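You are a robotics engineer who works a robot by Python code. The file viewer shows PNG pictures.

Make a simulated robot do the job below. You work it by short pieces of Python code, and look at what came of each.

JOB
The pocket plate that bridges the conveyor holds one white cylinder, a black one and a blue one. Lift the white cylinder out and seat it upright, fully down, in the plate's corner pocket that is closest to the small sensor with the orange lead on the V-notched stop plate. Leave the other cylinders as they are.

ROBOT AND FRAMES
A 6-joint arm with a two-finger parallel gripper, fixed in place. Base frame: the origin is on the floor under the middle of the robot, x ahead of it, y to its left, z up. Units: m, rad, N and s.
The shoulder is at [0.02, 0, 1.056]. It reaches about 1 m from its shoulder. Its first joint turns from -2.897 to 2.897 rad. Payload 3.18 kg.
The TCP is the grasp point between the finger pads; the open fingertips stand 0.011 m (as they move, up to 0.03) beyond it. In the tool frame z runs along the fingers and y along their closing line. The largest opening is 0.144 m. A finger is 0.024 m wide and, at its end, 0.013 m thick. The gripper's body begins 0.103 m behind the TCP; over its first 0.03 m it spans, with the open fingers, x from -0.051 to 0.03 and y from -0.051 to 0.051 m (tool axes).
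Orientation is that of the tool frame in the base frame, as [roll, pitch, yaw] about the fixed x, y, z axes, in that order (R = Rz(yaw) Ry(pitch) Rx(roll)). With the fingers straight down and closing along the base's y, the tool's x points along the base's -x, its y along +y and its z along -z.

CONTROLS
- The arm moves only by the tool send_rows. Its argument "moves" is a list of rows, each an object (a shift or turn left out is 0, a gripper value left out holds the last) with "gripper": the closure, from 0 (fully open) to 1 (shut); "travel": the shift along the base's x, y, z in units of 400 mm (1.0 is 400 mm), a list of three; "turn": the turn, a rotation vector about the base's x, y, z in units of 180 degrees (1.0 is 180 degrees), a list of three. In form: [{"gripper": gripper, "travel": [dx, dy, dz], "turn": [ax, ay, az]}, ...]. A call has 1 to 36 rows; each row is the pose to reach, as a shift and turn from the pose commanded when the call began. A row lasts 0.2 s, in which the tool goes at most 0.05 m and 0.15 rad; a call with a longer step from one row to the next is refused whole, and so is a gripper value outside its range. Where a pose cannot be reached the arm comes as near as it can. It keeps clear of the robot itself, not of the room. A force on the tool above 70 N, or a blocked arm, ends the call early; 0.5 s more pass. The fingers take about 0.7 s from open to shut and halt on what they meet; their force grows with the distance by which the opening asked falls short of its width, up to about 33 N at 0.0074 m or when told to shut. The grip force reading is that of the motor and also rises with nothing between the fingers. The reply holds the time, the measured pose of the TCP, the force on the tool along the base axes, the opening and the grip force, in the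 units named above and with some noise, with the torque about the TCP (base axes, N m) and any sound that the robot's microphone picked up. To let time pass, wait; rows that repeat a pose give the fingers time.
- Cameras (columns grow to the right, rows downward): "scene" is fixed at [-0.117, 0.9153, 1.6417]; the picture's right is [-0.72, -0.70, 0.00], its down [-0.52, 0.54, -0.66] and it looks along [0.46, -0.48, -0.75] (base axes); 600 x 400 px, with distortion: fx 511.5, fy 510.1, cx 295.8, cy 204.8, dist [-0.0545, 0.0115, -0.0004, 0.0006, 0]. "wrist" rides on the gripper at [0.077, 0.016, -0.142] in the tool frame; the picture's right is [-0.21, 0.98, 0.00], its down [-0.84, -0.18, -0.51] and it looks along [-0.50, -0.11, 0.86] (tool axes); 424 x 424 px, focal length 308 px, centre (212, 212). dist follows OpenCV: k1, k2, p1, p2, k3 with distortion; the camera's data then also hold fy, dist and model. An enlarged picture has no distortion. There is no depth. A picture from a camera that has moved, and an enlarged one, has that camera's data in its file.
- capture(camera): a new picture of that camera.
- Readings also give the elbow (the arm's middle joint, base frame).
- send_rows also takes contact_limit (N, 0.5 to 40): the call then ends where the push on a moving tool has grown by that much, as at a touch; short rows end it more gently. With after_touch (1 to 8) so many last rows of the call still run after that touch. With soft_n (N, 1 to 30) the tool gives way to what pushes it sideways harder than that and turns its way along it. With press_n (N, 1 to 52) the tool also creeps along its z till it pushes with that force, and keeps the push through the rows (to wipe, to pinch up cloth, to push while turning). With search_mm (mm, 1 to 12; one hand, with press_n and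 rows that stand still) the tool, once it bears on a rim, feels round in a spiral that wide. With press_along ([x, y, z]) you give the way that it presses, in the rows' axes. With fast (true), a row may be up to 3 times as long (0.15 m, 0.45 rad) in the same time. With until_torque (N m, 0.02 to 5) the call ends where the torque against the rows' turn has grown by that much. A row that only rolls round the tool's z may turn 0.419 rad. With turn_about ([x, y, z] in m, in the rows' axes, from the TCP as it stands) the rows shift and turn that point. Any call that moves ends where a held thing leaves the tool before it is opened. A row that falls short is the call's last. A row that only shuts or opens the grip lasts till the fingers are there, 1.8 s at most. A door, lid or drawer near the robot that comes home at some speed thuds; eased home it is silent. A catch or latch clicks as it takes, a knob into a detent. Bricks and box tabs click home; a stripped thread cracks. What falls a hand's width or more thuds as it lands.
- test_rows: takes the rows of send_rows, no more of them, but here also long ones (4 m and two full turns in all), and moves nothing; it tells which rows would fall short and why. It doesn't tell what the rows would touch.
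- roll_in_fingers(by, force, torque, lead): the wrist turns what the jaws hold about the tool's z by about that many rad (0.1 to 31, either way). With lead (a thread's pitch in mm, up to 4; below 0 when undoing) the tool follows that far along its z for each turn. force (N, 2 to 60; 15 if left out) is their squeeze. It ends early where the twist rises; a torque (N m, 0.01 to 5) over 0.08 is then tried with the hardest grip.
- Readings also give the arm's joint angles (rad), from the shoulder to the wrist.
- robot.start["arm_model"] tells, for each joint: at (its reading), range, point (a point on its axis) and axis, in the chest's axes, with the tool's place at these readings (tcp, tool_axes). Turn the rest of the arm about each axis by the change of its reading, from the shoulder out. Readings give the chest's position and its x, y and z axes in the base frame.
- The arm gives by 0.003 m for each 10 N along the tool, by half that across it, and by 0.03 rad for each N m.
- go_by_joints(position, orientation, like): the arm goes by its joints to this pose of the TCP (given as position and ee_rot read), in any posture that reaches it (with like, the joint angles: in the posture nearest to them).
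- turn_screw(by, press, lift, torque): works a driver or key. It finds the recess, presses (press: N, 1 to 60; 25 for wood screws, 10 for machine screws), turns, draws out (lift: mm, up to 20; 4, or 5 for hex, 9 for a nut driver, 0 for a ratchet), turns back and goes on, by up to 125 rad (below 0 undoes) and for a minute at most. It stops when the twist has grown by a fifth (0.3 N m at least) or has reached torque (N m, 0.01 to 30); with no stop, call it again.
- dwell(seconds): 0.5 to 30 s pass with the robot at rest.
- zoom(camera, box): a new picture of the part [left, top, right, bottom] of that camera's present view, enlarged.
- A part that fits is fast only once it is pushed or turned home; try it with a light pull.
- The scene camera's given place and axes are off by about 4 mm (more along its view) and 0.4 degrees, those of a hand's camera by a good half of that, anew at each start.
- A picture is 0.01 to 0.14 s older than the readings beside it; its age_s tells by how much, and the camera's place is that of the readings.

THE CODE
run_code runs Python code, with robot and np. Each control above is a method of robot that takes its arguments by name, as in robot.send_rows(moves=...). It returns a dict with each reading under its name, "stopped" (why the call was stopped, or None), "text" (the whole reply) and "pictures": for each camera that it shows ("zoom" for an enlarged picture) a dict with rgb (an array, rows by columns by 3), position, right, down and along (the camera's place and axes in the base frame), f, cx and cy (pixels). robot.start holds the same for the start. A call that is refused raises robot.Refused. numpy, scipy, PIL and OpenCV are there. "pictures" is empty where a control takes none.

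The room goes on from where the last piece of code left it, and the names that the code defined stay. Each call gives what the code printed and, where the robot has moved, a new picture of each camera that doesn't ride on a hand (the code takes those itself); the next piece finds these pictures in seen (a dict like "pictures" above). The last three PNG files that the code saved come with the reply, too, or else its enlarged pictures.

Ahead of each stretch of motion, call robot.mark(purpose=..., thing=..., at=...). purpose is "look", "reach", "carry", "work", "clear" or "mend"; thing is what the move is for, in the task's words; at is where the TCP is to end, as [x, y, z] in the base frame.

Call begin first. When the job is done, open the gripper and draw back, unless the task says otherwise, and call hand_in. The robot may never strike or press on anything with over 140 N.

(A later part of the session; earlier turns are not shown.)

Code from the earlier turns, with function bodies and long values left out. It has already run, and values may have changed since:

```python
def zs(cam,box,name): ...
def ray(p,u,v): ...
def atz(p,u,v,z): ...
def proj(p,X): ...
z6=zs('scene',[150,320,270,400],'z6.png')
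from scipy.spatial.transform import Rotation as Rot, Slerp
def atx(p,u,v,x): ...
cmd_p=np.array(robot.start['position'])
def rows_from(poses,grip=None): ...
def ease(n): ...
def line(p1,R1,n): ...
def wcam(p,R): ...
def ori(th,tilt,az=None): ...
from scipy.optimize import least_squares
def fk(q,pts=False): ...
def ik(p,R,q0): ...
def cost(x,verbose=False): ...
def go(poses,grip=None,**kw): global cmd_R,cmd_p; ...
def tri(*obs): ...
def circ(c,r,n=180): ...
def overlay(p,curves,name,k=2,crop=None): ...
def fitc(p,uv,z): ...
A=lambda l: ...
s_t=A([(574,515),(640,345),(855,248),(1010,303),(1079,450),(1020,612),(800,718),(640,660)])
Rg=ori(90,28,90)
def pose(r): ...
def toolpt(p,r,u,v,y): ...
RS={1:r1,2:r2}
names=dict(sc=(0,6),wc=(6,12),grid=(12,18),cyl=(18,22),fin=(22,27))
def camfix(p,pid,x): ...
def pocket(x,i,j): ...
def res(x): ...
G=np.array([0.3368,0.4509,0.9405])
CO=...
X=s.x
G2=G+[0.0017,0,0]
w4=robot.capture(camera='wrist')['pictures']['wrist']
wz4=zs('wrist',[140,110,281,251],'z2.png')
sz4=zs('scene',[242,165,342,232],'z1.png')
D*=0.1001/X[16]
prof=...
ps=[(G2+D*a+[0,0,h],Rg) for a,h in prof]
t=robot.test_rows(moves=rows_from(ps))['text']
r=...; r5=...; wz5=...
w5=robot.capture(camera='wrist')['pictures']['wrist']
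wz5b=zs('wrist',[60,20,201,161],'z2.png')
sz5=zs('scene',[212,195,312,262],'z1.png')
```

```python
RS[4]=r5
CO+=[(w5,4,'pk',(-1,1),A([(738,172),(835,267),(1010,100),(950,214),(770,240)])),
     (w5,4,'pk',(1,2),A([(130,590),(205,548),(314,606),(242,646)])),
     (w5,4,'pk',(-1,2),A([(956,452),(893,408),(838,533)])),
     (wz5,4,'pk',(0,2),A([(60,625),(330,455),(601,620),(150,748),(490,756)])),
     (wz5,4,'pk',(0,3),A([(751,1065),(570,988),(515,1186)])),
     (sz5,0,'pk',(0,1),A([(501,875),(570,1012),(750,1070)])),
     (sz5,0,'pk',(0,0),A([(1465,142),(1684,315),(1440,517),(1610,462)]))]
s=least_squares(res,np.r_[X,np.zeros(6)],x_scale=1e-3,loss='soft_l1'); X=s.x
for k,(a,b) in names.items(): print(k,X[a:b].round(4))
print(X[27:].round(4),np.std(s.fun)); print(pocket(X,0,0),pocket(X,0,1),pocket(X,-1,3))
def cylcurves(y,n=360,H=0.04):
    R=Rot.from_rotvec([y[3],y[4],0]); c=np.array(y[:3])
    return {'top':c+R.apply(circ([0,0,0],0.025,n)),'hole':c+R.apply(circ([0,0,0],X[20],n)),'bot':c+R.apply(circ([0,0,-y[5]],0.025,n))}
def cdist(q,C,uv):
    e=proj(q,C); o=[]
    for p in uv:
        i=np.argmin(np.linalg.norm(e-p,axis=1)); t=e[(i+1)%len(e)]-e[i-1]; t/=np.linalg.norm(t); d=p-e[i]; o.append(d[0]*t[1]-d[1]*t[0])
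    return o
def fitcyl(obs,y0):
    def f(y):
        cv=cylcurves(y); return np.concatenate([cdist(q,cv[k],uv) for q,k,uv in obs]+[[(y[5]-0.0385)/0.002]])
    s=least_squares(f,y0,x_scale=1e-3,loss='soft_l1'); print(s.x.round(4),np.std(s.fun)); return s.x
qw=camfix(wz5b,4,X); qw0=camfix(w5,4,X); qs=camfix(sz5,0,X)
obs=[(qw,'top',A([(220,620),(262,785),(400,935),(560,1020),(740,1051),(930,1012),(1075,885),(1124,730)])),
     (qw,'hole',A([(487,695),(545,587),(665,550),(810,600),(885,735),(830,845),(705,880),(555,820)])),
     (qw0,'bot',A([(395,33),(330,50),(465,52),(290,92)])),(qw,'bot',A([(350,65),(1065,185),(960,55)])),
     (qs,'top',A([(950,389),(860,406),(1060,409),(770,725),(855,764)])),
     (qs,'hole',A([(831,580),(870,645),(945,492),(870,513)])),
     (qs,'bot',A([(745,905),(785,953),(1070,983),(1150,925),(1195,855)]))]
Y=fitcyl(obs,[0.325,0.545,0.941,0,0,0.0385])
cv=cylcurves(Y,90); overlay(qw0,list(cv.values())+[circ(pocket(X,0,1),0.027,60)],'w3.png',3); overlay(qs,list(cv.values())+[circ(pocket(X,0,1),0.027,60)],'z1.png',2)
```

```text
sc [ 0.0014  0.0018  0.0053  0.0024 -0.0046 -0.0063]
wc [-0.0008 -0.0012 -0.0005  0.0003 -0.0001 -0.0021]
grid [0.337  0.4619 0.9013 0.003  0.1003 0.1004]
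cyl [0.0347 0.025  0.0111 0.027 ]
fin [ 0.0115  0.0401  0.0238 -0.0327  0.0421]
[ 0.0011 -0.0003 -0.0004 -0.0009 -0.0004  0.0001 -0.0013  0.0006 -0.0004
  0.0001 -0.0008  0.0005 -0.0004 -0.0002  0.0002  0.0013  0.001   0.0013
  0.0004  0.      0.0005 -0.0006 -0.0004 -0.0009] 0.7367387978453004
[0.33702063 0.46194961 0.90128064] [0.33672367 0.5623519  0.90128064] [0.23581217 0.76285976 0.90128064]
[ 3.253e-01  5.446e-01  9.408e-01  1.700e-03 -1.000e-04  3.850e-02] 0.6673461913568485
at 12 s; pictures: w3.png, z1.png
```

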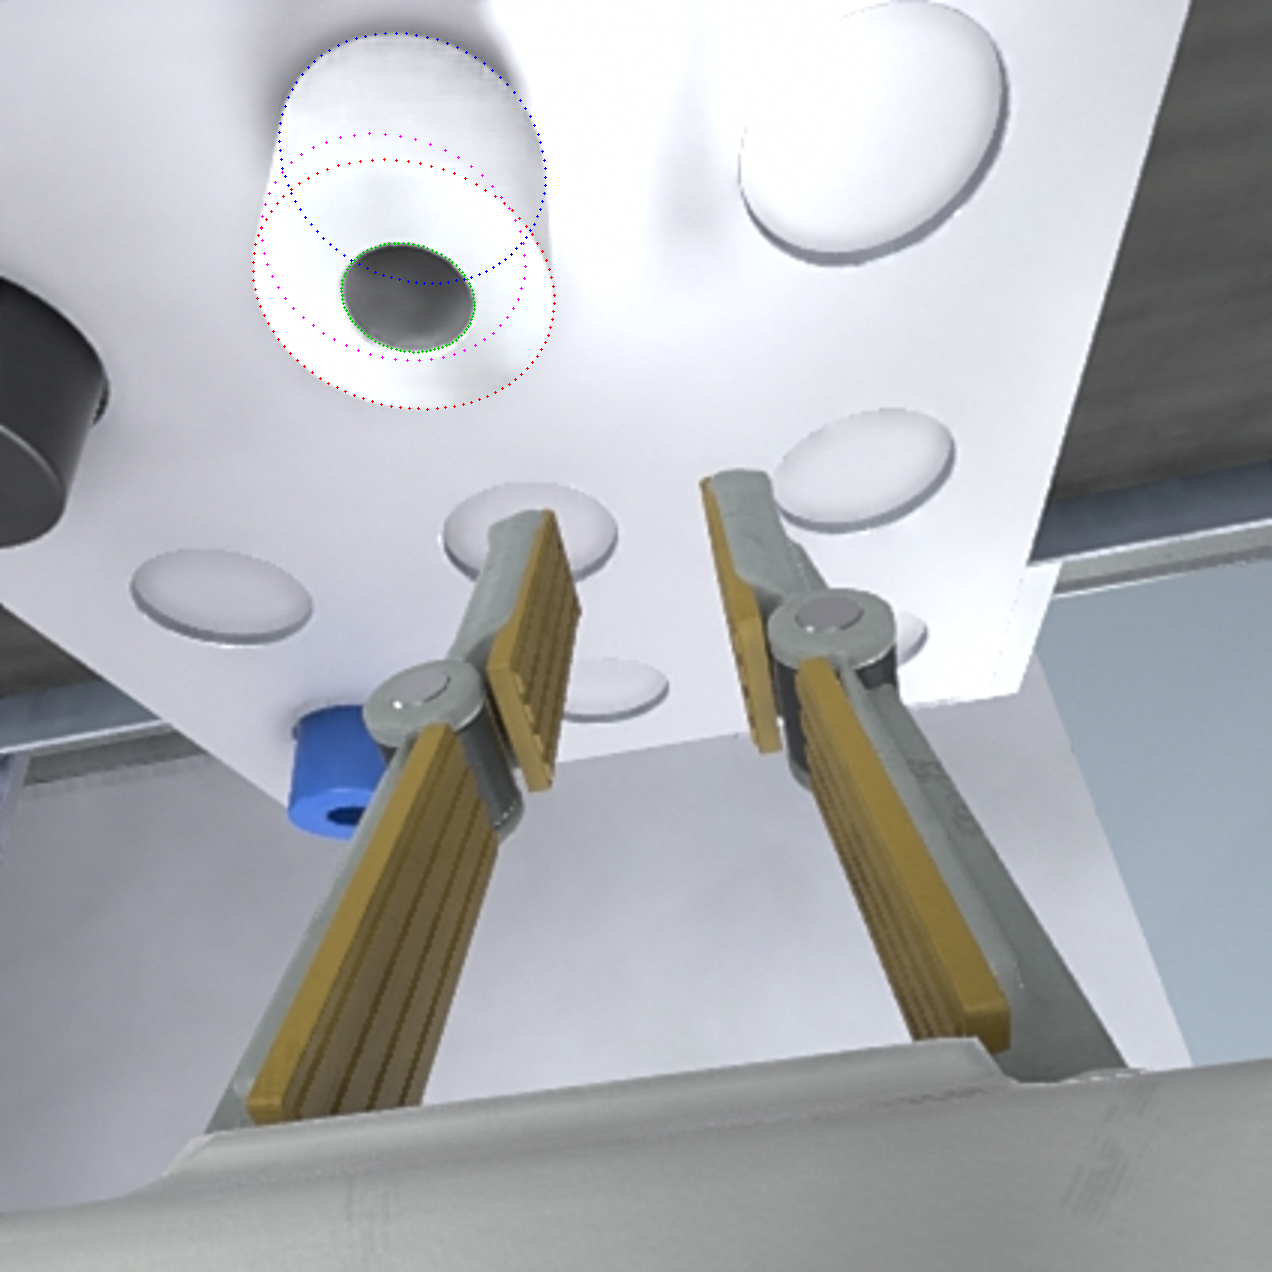

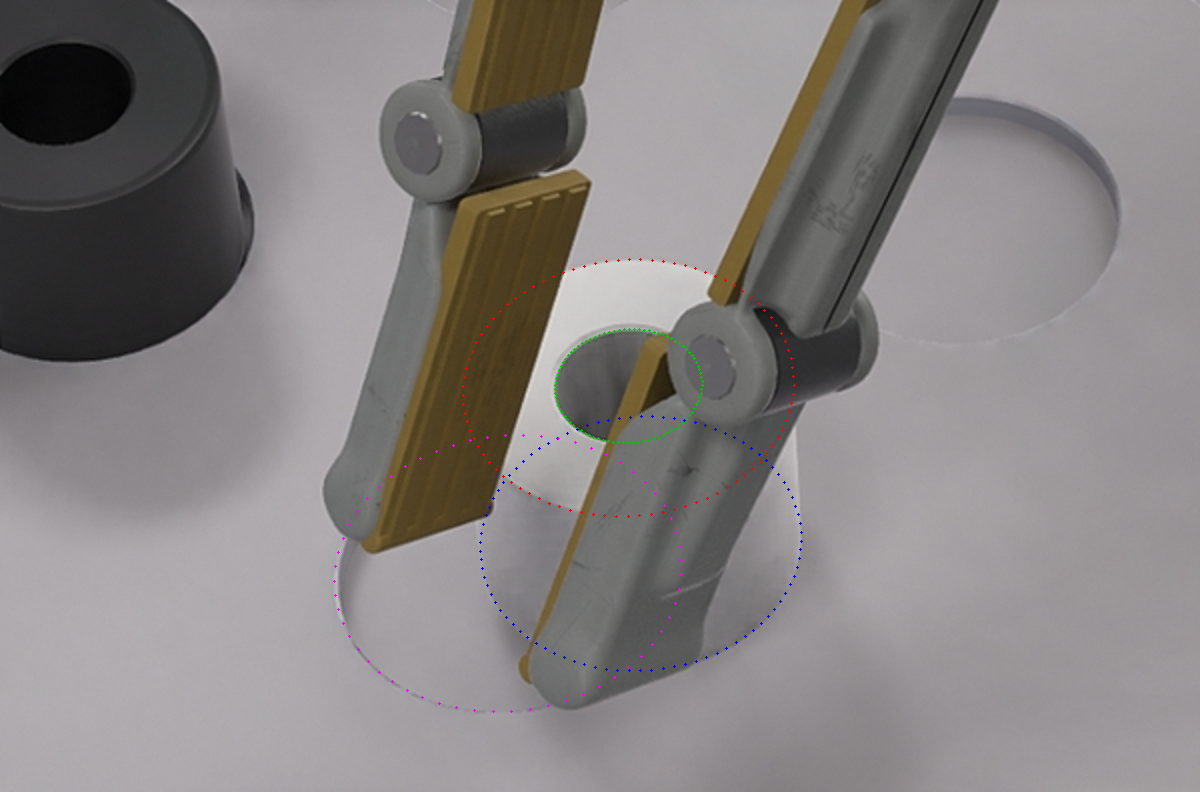

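```python
G3=np.array([0.3253,0.5392,0.9397])
robot.mark(purpose='mend',thing='white cylinder',at=G3.tolist())
way=[[0.299,0.578,0.989],[0.306,0.563,0.991],[0.315,0.545,0.992],[0.322,0.532,0.991],[0.3253,0.527,0.986],[0.3253,0.528,0.976],[0.3253,0.531,0.963],[0.3253,0.535,0.951],[0.3253,0.538,0.943],G3]
r=go([(np.array(p),Rg) for p in way],[0.45]*7+[0.5,0.54,0.54]); r6=r
w6=robot.capture(camera='wrist')['pictures']['wrist']
RS[5]=r6; X=np.r_[X,np.zeros(6)]
cv=cylcurves(Y,60)
overlay(camfix(w6,5,X),list(cv.values()),'w3.png',3)
sz6=zs('scene',[212,195,312,262],'z1.png'); overlay(sz6,[],'z1.png',2)
```

```text
clock: 14.4
position: [0.3264, 0.5376, 0.94]
ee_rot: [-3.14, 0.487, -1.568]
wrist_force: [-0.6, -0.7, 0.6]
ft_torque: [0.03, 0.01, -0.02]
grip_width: 0.0665
gripper_force: 0.0
joint angles: [-0.934, 0.552, 0.0, 1.752, 0.6, 0.513, -1.121]
elbow: [0.163, 0.1921, 1.3717]
joints allow a turn about the tool's z of: [4.014, -1.92]
chest position: [-0.001, -0.0001, 1.0568]
chest axes: [[1.0, 0.0, 0.0], [0.0, 1.0, 0.0], [0.0, 0.0, 1.0]]
(396, 600, 3) {'position': array([-0.117 ,  0.9153,  1.6417]), 'right': array([-0.7161, -0.698 ,  0.    ]), 'down': array([-0.522 ,  0.5355, -0.6638]), 'along': array([ 0.4634, -0.4754, -0.7479]), 'f': 3005.4, 'cx': 499.0, 'cy': 57.7, 'age_s': 0.103}
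at 14 s; pictures: scene, w3.png, z1.png
```

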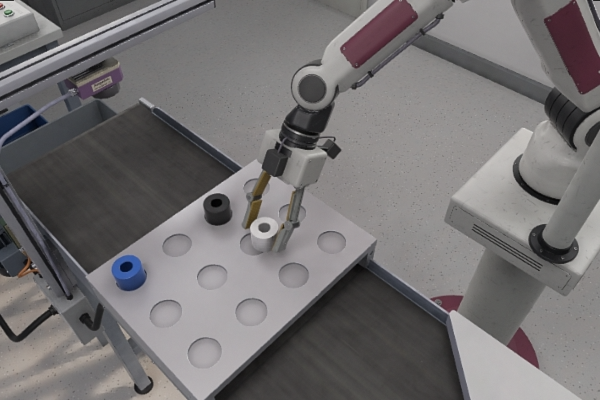

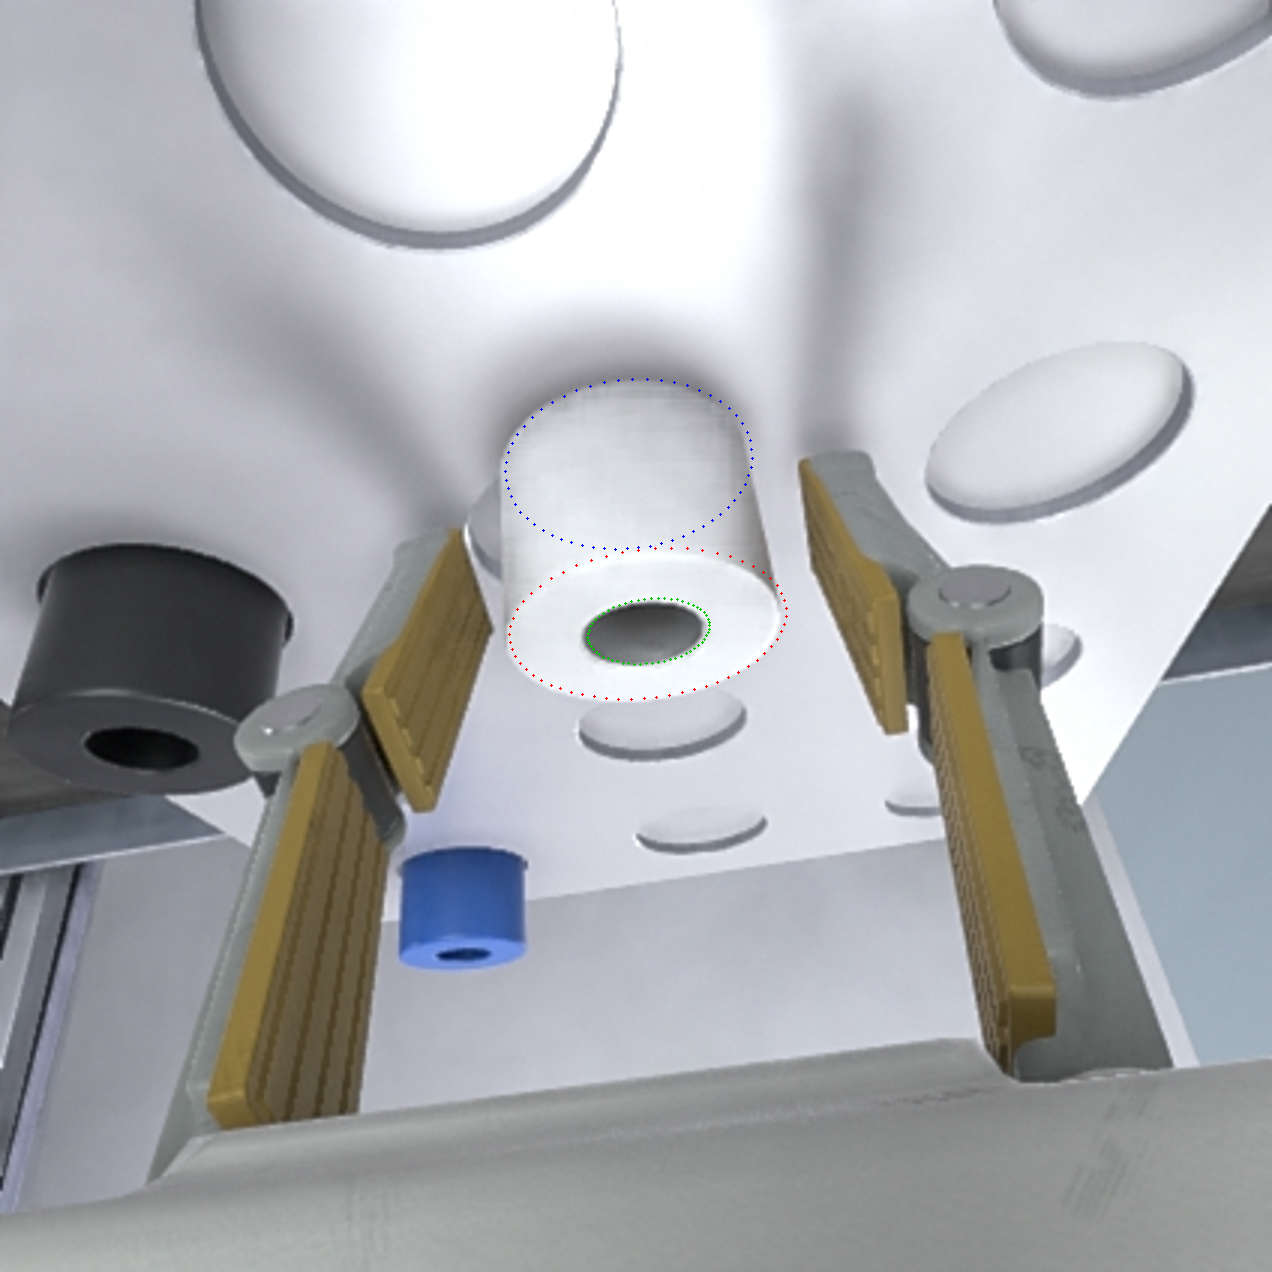

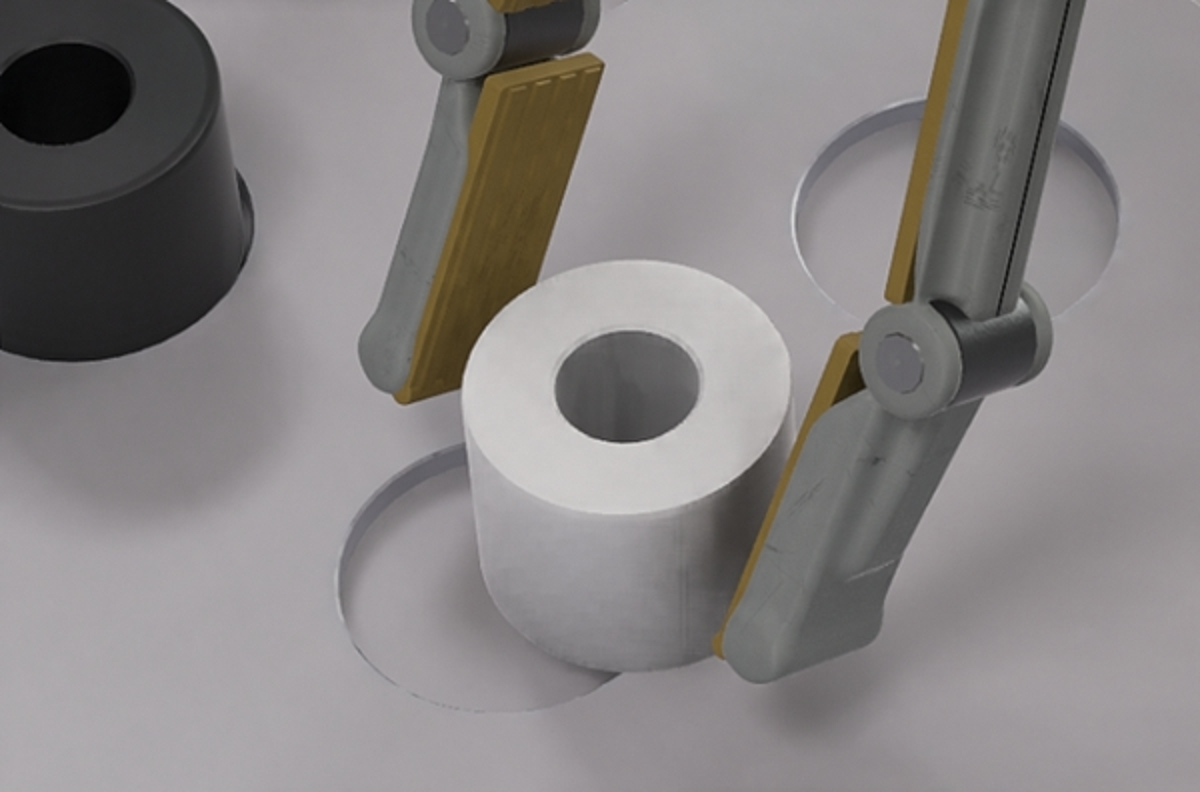

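```python
G4=G3+[0,0.002,-0.0005]
robot.mark(purpose='mend',thing='white cylinder',at=G4.tolist())
r=go([(G4,Rg)]*3,[0.58,0.66,1.0]); r7=r
wz7=zs('wrist',[140,110,281,251],'z2.png'); overlay(wz7,[],'z2.png',3)
sz7=zs('scene',[212,195,312,262],'z1.png'); overlay(sz7,[],'z1.png',3)
```

```text
clock: 15.7
position: [0.3263, 0.5395, 0.9398]
ee_rot: [-3.138, 0.487, -1.568]
wrist_force: [-0.1, -0.7, 0.2]
mean force: [-0.04, -0.03, 0.14]
ft_torque: [0.02, -0.02, -0.04]
grip_width: 0.0497
gripper_force: 29.6
joint angles: [-0.935, 0.555, 0.0, 1.749, 0.6, 0.511, -1.117]
elbow: [0.1586, 0.1903, 1.3676]
joints allow a turn about the tool's z of: [4.014, -1.92]
chest position: [-0.001, -0.0001, 1.0568]
chest axes: [[1.0, 0.0, 0.0], [0.0, 1.0, 0.0], [0.0, 0.0, 1.0]]
(424, 424, 3) {'position': array([0.3078, 0.4041, 1.0279]), 'right': array([-0.9786,  0.1825,  0.0949]), 'down': array([0.1763, 0.5073, 0.8435]), 'along': array([ 0.1058,  0.8423, -0.5287]), 'f': 926.2, 'cx': 216.5, 'cy': 306.7, 'age_s': 0.099}
(396, 600, 3) {'position': array([-0.117 ,  0.9153,  1.6417]), 'right': array([-0.7161, -0.698 ,  0.    ]), 'down': array([-0.522 ,  0.5355, -0.6638]), 'along': array([ 0.4634, -0.4754, -0.7479]), 'f': 3005.4, 'cx': 499.0, 'cy': 57.7, 'age_s': 0.091}
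at 16 s; pictures: scene, z2.png, z1.png
```

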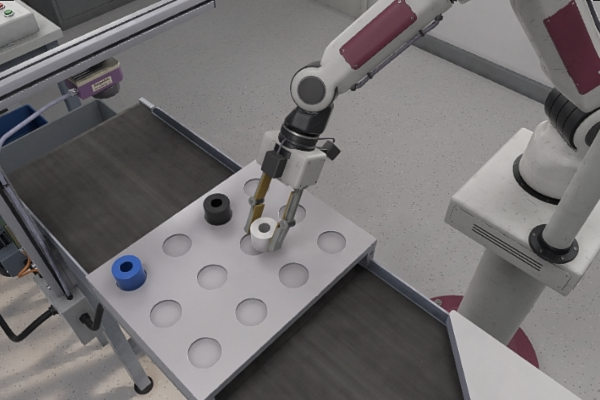

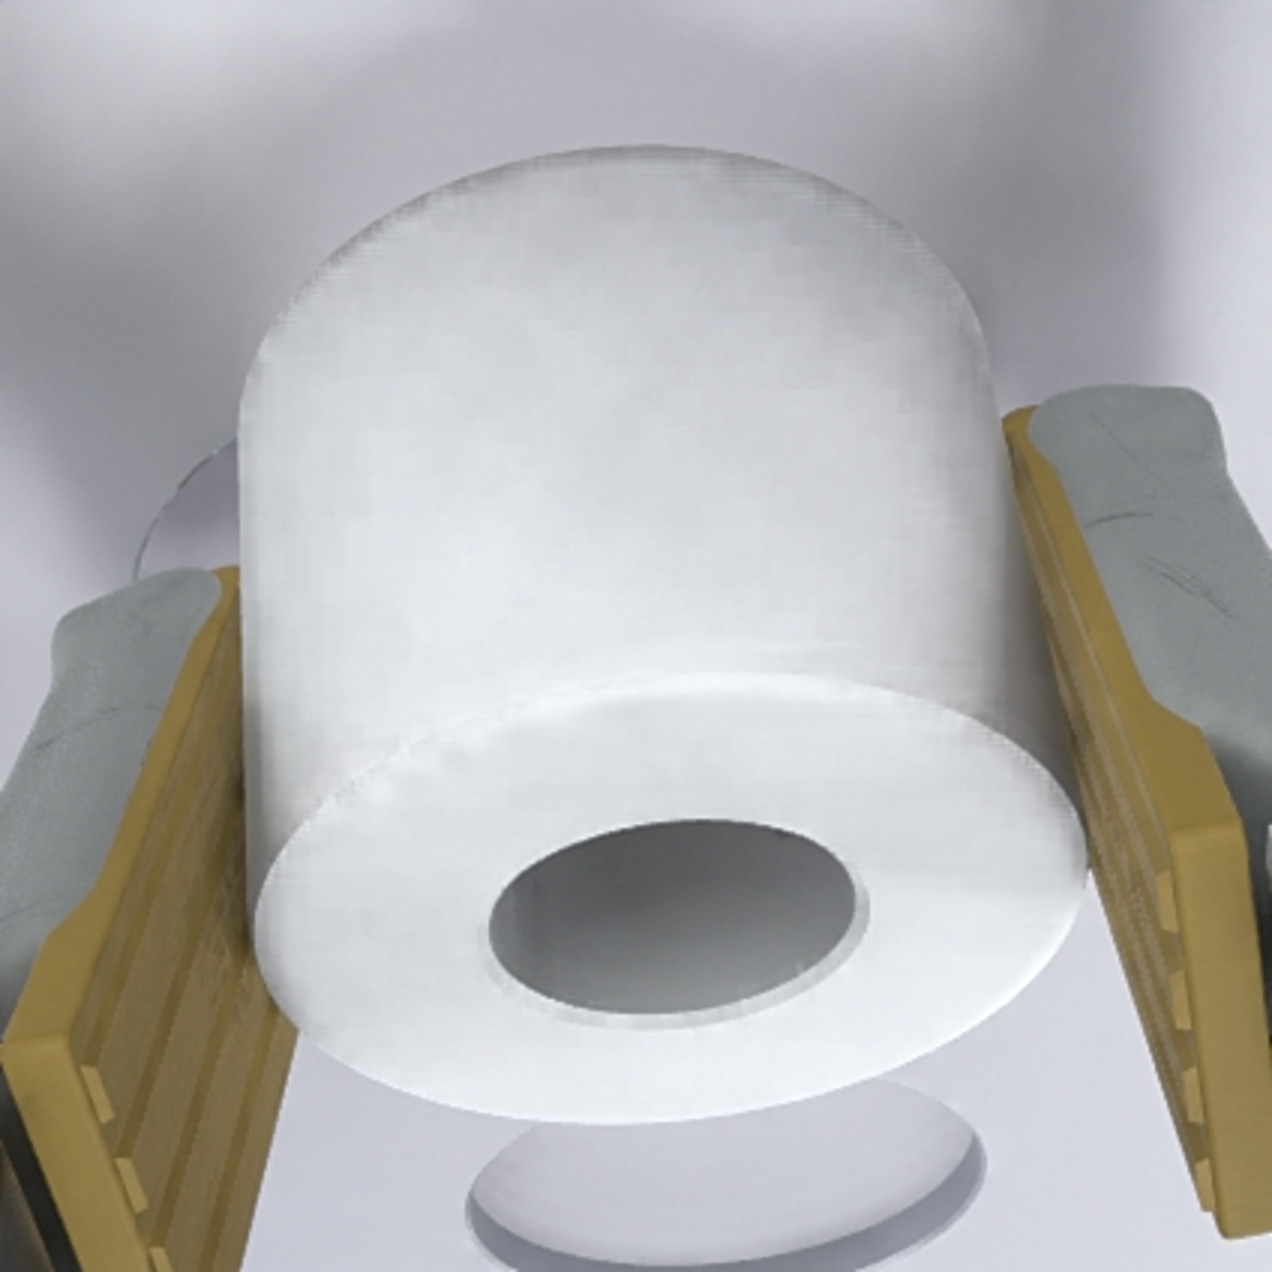

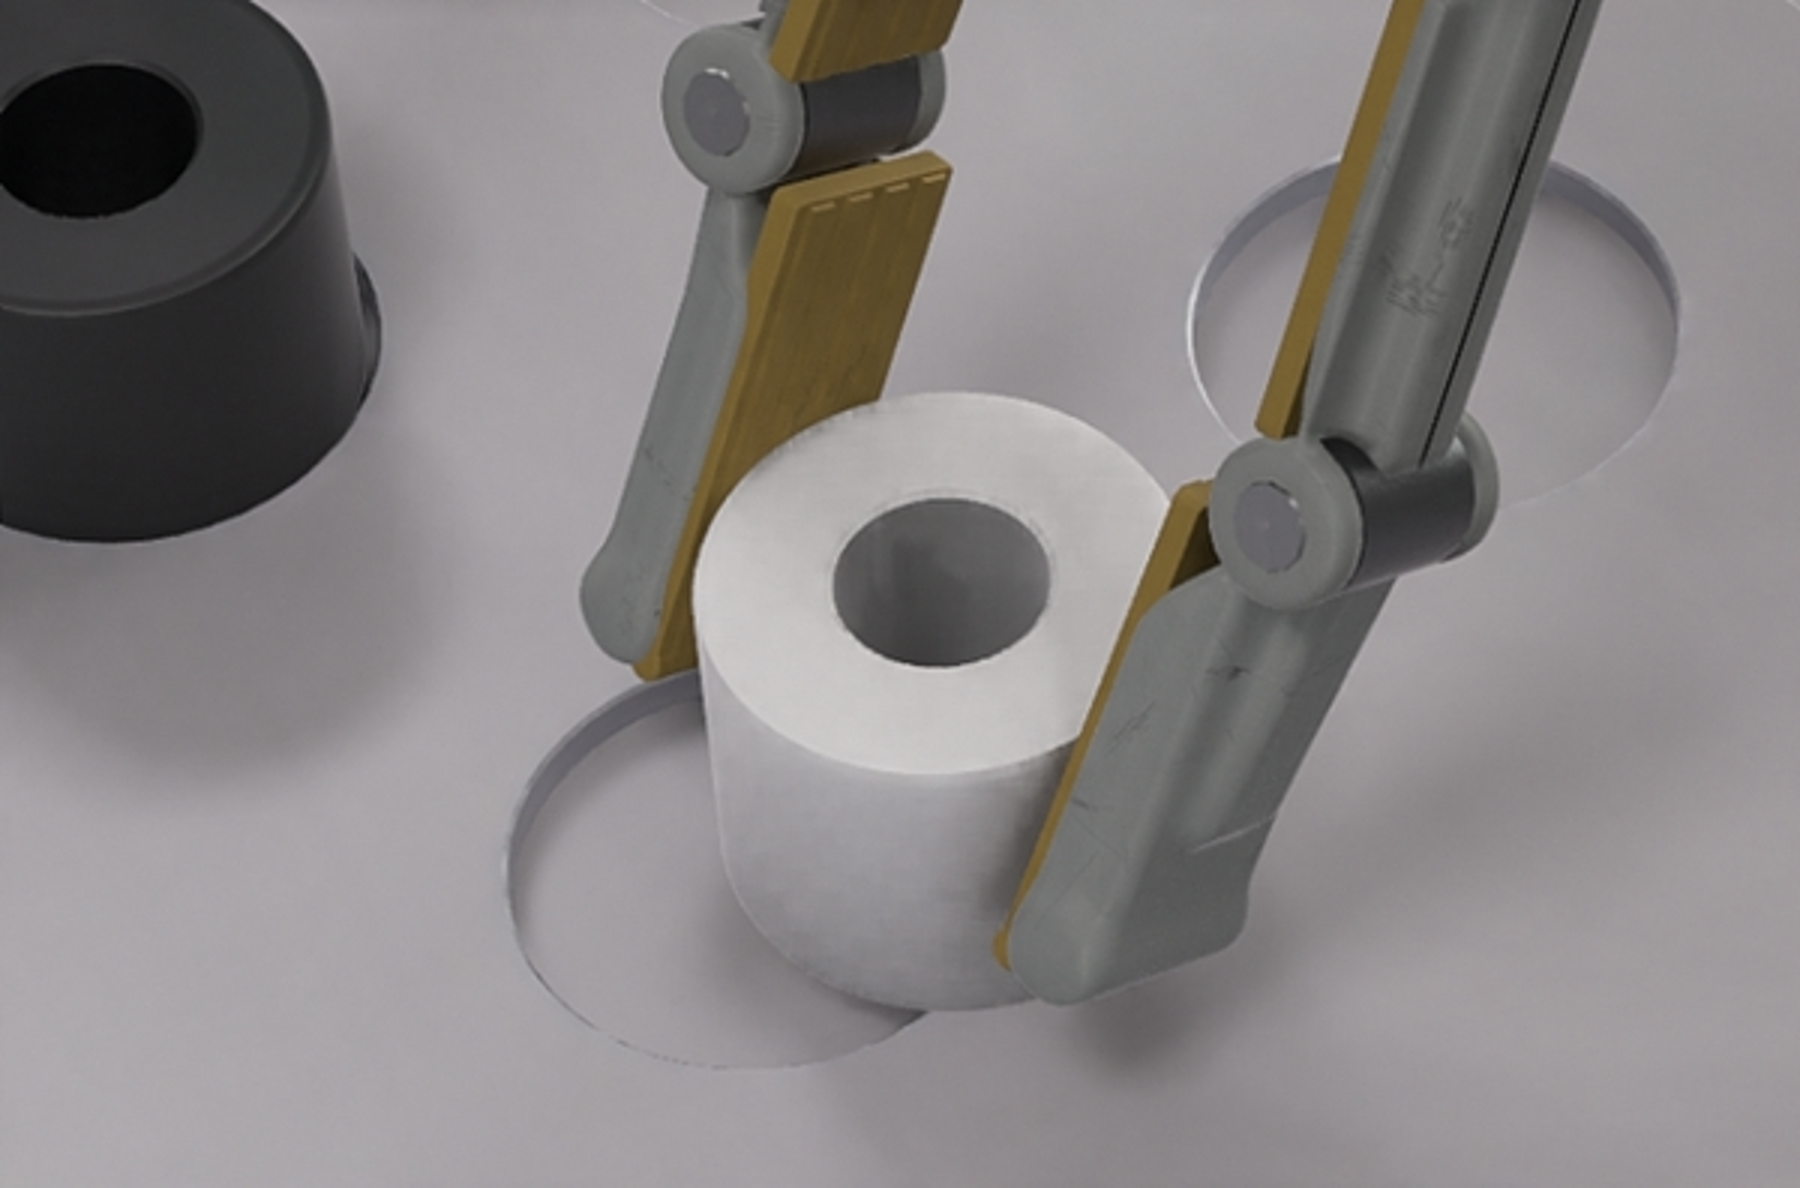

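```python
D=pocket(X,-1,3)-np.array([0.3251,0.5449,0]); D[2]=0; print(D)
prof=[(0,0.003),(0,0.009)]+[(a,h) for a,h in zip([0.015,0.05,0.11,0.19,0.285,0.39,0.5,0.61,0.715,0.81,0.89,0.95,0.985,1.0],[0.014,0.018,0.02,0.02,0.02,0.02,0.02,0.02,0.02,0.019,0.017,0.014,0.01,0.006])]
ps=[(G4+D*a+[0,0,h],Rg) for a,h in prof]
robot.mark(purpose='carry',thing='white cylinder',at=ps[-1][0].tolist())
r=go(ps,1.0); r8=r
wz8=zs('wrist',[140,90,281,231],'z2.png'); overlay(wz8,[],'z2.png',3)
sz8=zs('scene',[145,298,265,378],'z1.png'); overlay(sz8,[],'z1.png',3)
```

```text
[-0.08928783  0.21795976  0.        ]
clock: 19.3
position: [0.2376, 0.7587, 0.9419]
ee_rot: [-3.138, 0.486, -1.568]
wrist_force: [-0.3, -0.4, -0.4]
ft_torque: [0.03, 0.02, -0.01]
grip_width: 0.0497
gripper_force: 31.0
joint angles: [-1.241, 0.941, 0.0, 0.979, 0.216, 0.77, -0.452]
elbow: [0.1307, 0.3229, 1.254]
joints allow a turn about the tool's z of: [3.316, -2.443]
chest position: [-0.001, -0.0001, 1.0568]
chest axes: [[1.0, 0.0, 0.0], [0.0, 1.0, 0.0], [0.0, 0.0, 1.0]]
(424, 424, 3) {'position': array([0.2201, 0.622 , 1.0329]), 'right': array([-0.9787,  0.1817,  0.096 ]), 'down': array([0.177, 0.508, 0.843]), 'along': array([ 0.1044,  0.842 , -0.5292]), 'f': 926.2, 'cx': 216.5, 'cy': 366.9, 'age_s': 0.08}
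(396, 600, 3) {'position': array([-0.117 ,  0.9153,  1.6417]), 'right': array([-0.7161, -0.698 ,  0.    ]), 'down': array([-0.522 ,  0.5355, -0.6638]), 'along': array([ 0.4634, -0.4754, -0.7479]), 'f': 2465.2, 'cx': 742.1, 'cy': -451.5, 'age_s': 0.105}
at 19 s; pictures: scene, z2.png, z1.png
```

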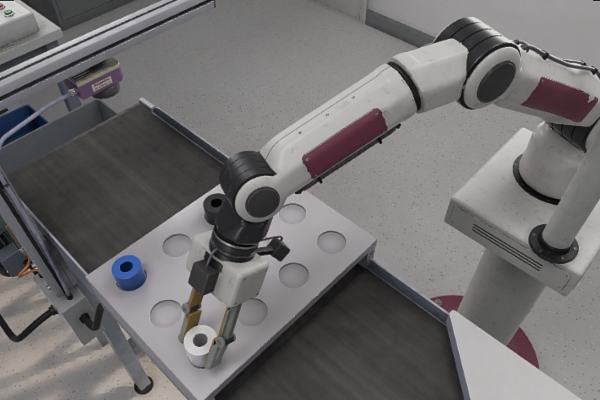

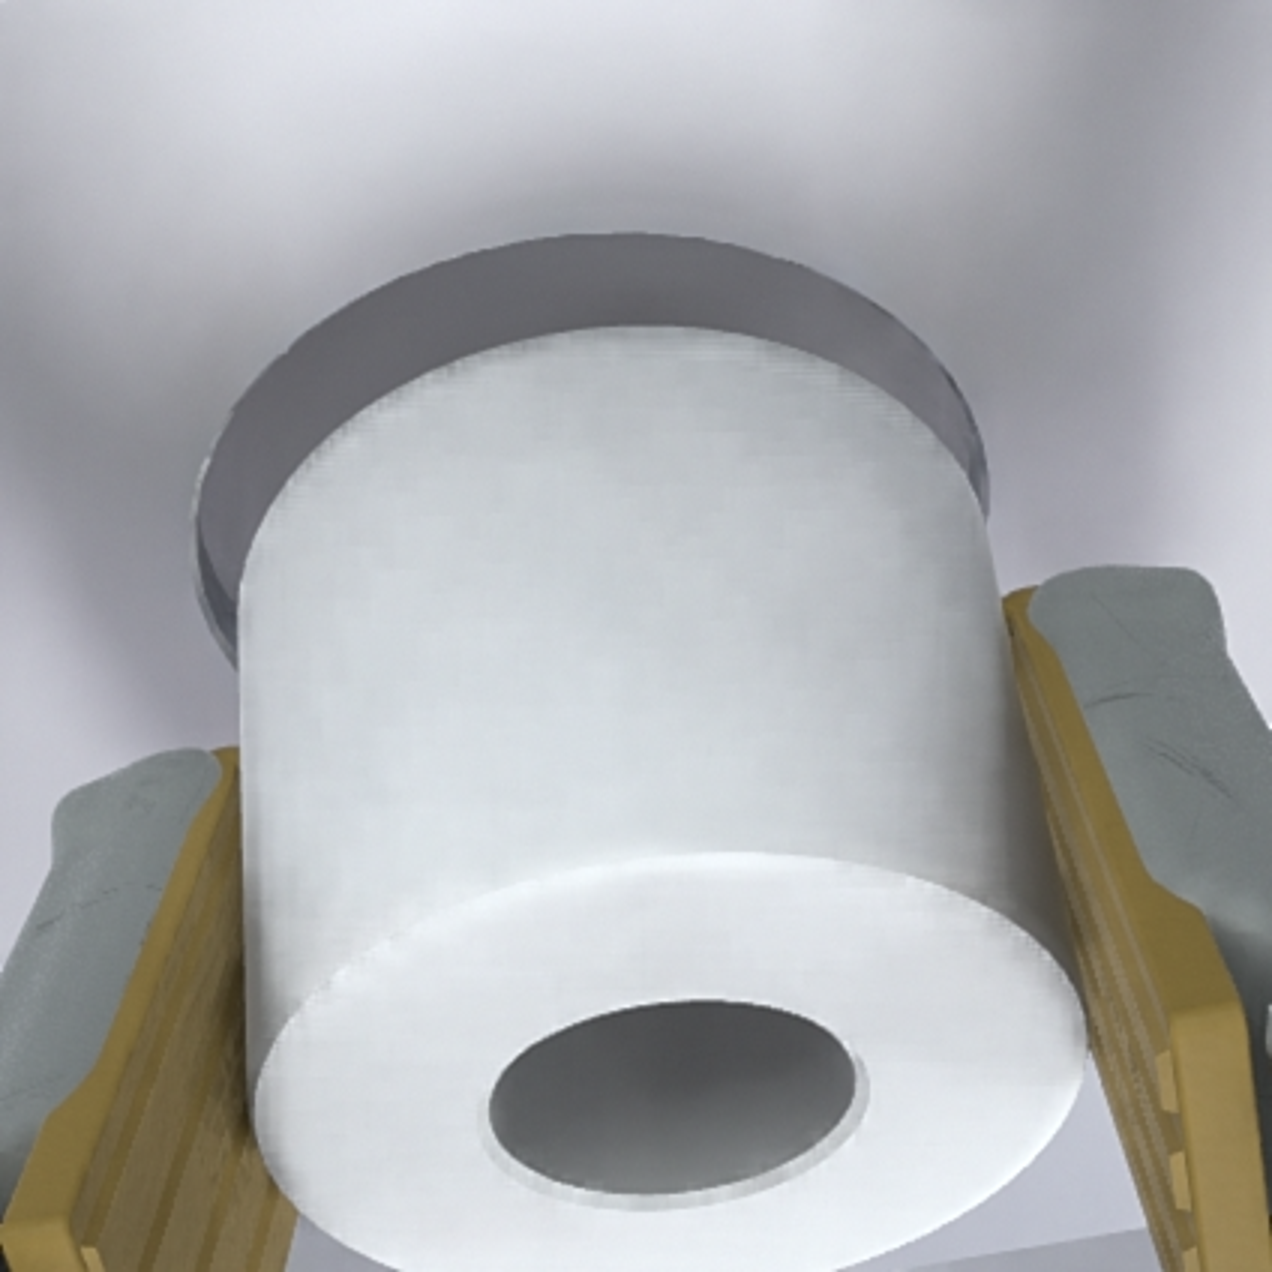

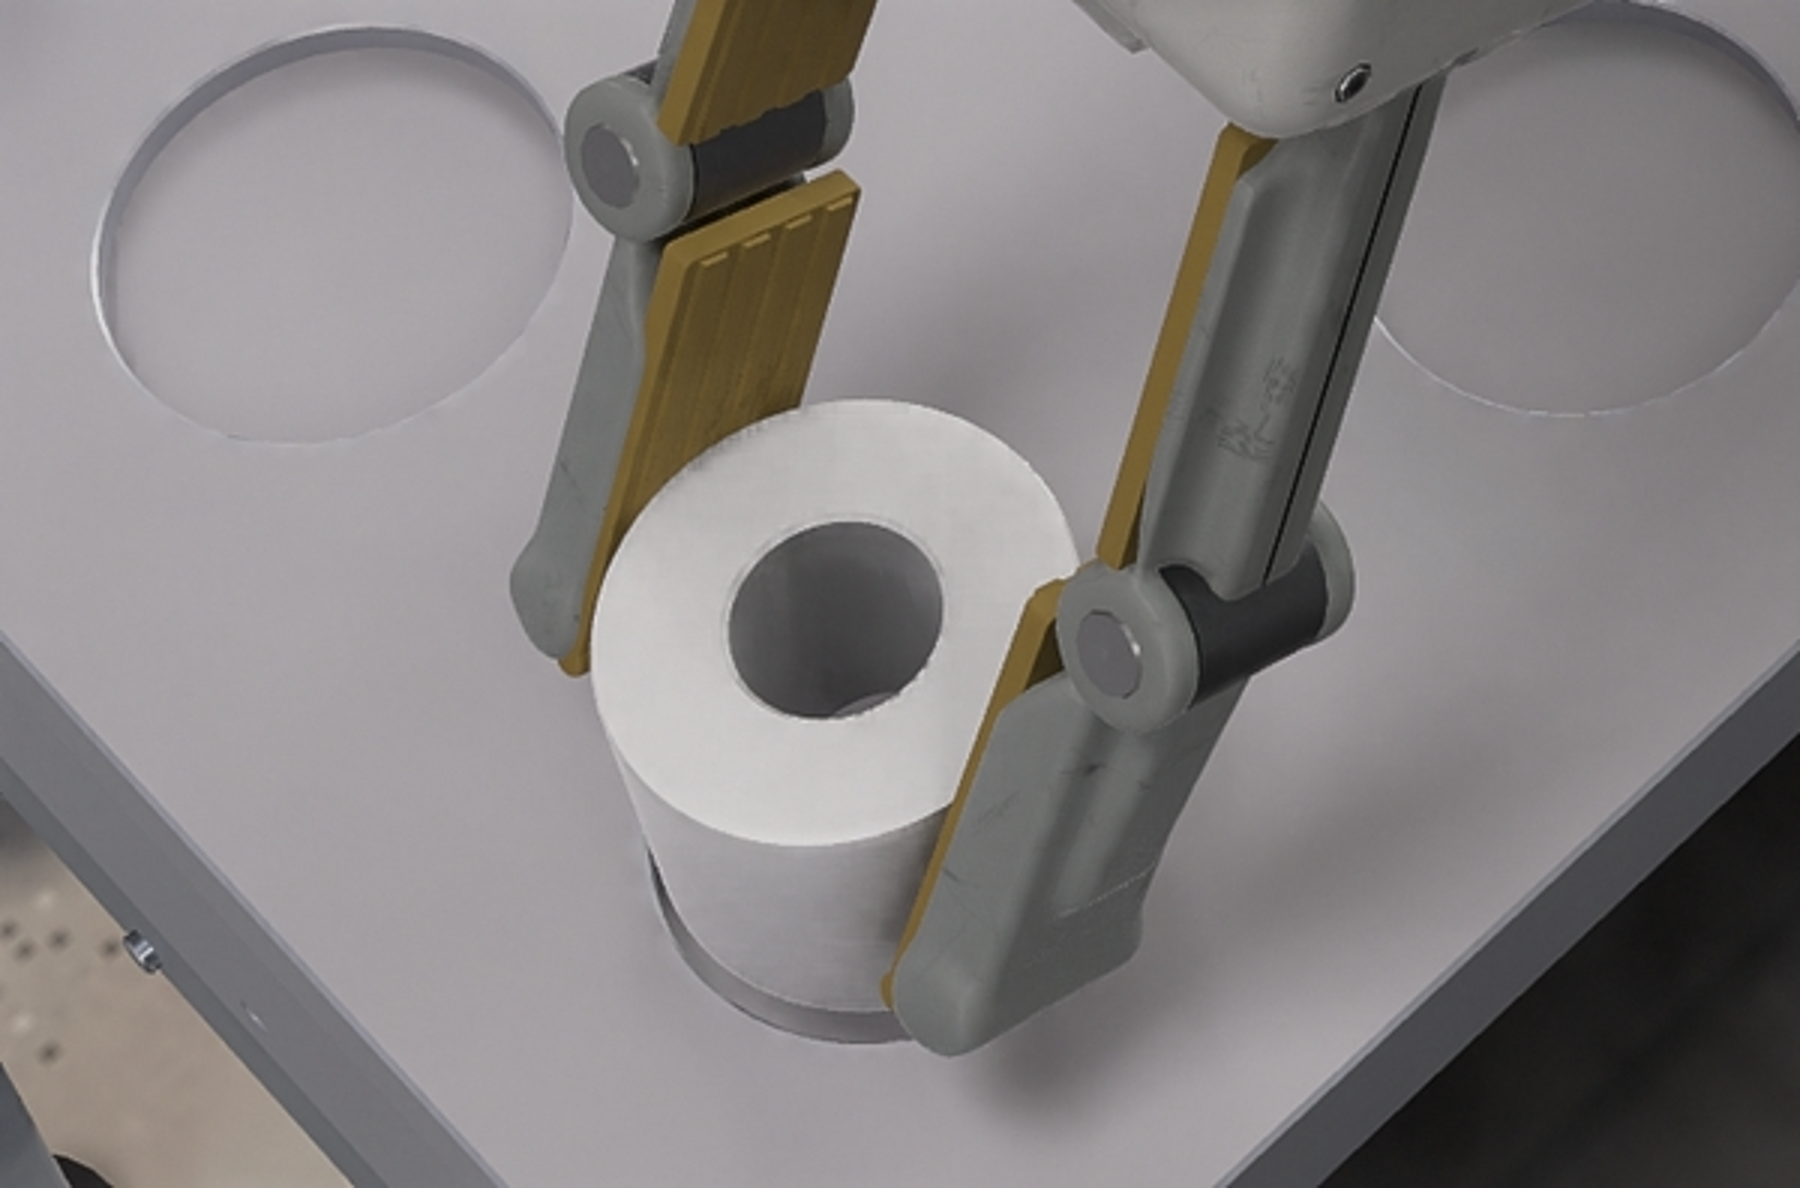

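```python
RS[6]=r8; X=np.r_[X,np.zeros(6)]
qw=camfix(wz8,6,X); qs=camfix(sz8,0,X); qs0=camfix(z6,0,X)
wo=[('pk',A([(192,535),(232,410),(350,298),(500,243),(625,232),(800,264),(935,352),(990,485),(212,632)])),
    ('bot',A([(650,325),(500,344),(350,419),(265,520),(800,350),(920,418),(975,495)])),
    ('hole',A([(488,1110),(550,1037),(700,998),(810,1023),(858,1082),(790,1162),(640,1197),(530,1170)])),
    ('top',A([(254,1108),(300,1208),(400,1266),(930,1225),(1040,1140),(1087,1045)]))]
so=[('top',A([(591,650),(640,518),(865,398),(990,435),(1065,530),(640,778),(810,847),(925,818)])),
    ('hole',A([(727,630),(765,553),(848,519),(915,545),(944,605),(905,688),(822,719),(755,694)])),
    ('bot',A([(700,948),(770,996),(860,1012)]))]
spk=A([(665,925),(750,1015),(860,1043)])
def f(y):
    cv=cylcurves(np.r_[y[:5],0.0385]); cv['pk']=circ([y[5],y[6],X[14]],X[21],360)
    q=dict(qw); q['position']=qw['position']+y[7:10]
    return np.concatenate([cdist(q,cv[k],uv) for k,uv in wo]+[cdist(qs,cv[k],uv) for k,uv in so]+[cdist(qs,cv['pk'],spk),cdist(qs0,cv['pk'],s_t),y[7:10]/0.002])
s=least_squares(f,[0.236,0.763,0.945,0,0,0.236,0.763,0,0,0],x_scale=1e-3,loss='soft_l1'); y=s.x
print(y.round(4),np.std(s.fun),np.sqrt(np.diag(np.linalg.inv(s.jac.T@s.jac))).round(4))
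b=y[:3]+Rot.from_rotvec([y[3],y[4],0]).apply([0,0,-0.0395]); print('bottom rel pocket',(b-[y[5],y[6],X[14]]).round(4)); print(cmd_p)
```

```text
[ 2.351e-01  7.638e-01  9.454e-01 -7.900e-03  5.700e-03  2.359e-01
  7.628e-01 -2.100e-03  1.200e-03 -7.000e-04] 0.6918536445497905 [0.0002 0.0001 0.0002 0.0059 0.0049 0.0001 0.0001 0.0002 0.0003 0.0003]
bottom rel pocket [-0.001   0.0006  0.0046]
[0.23601217 0.75915976 0.9452    ]
at 19 s; pictures: none, as the robot has not moved
```

```python
base=cmd_p+[0.001,-0.0006,0]
ps=[(base+[0,0,-d],Rg) for d in (0.001,0.003,0.005,0.007,0.0085,0.0097,0.0107,0.0117,0.0125)]
robot.mark(purpose='carry',thing='white cylinder',at=(base+[0,0,-0.0097]).tolist())
r=go(ps,1.0,contact_limit=4); r9=r
wz9=zs('wrist',[140,90,281,231],'z2.png'); overlay(wz9,[],'z2.png',3)
sz9=zs('scene',[145,298,265,378],'z1.png'); 
seat=[circ([y[5],y[6],X[14]+X[18]],0.025,90),circ([y[5],y[6],X[14]+X[18]],X[20],40)]
overlay(camfix(sz9,0,X),seat,'z1.png',3)
```

```text
clock: 21.3
position: [0.2396, 0.7576, 0.9339]
ee_rot: [-3.138, 0.487, -1.568]
wrist_force: [-0.2, 1.0, -1.3]
ft_torque: [0.04, -0.01, -0.01]
grip_width: 0.0497
gripper_force: 30.8
joint angles: [-1.239, 0.949, 0.0, 0.988, 0.223, 0.75, -0.463]
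elbow: [0.1283, 0.3258, 1.2563]
joints allow a turn about the tool's z of: [3.491, -2.443]
chest position: [-0.001, -0.0001, 1.0568]
chest axes: [[1.0, 0.0, 0.0], [0.0, 1.0, 0.0], [0.0, 0.0, 1.0]]
(424, 424, 3) {'position': array([0.2201, 0.6218, 1.0232]), 'right': array([-0.9786,  0.1817,  0.0968]), 'down': array([0.1776, 0.5078, 0.843 ]), 'along': array([ 0.104 ,  0.8422, -0.5292]), 'f': 926.2, 'cx': 216.5, 'cy': 366.9, 'age_s': 0.087}
(396, 600, 3) {'position': array([-0.117 ,  0.9153,  1.6417]), 'right': array([-0.7161, -0.698 ,  0.    ]), 'down': array([-0.522 ,  0.5355, -0.6638]), 'along': array([ 0.4634, -0.4754, -0.7479]), 'f': 2465.2, 'cx': 742.1, 'cy': -451.5, 'age_s': 0.079}
at 21 s; pictures: scene, z2.png, z1.png
```

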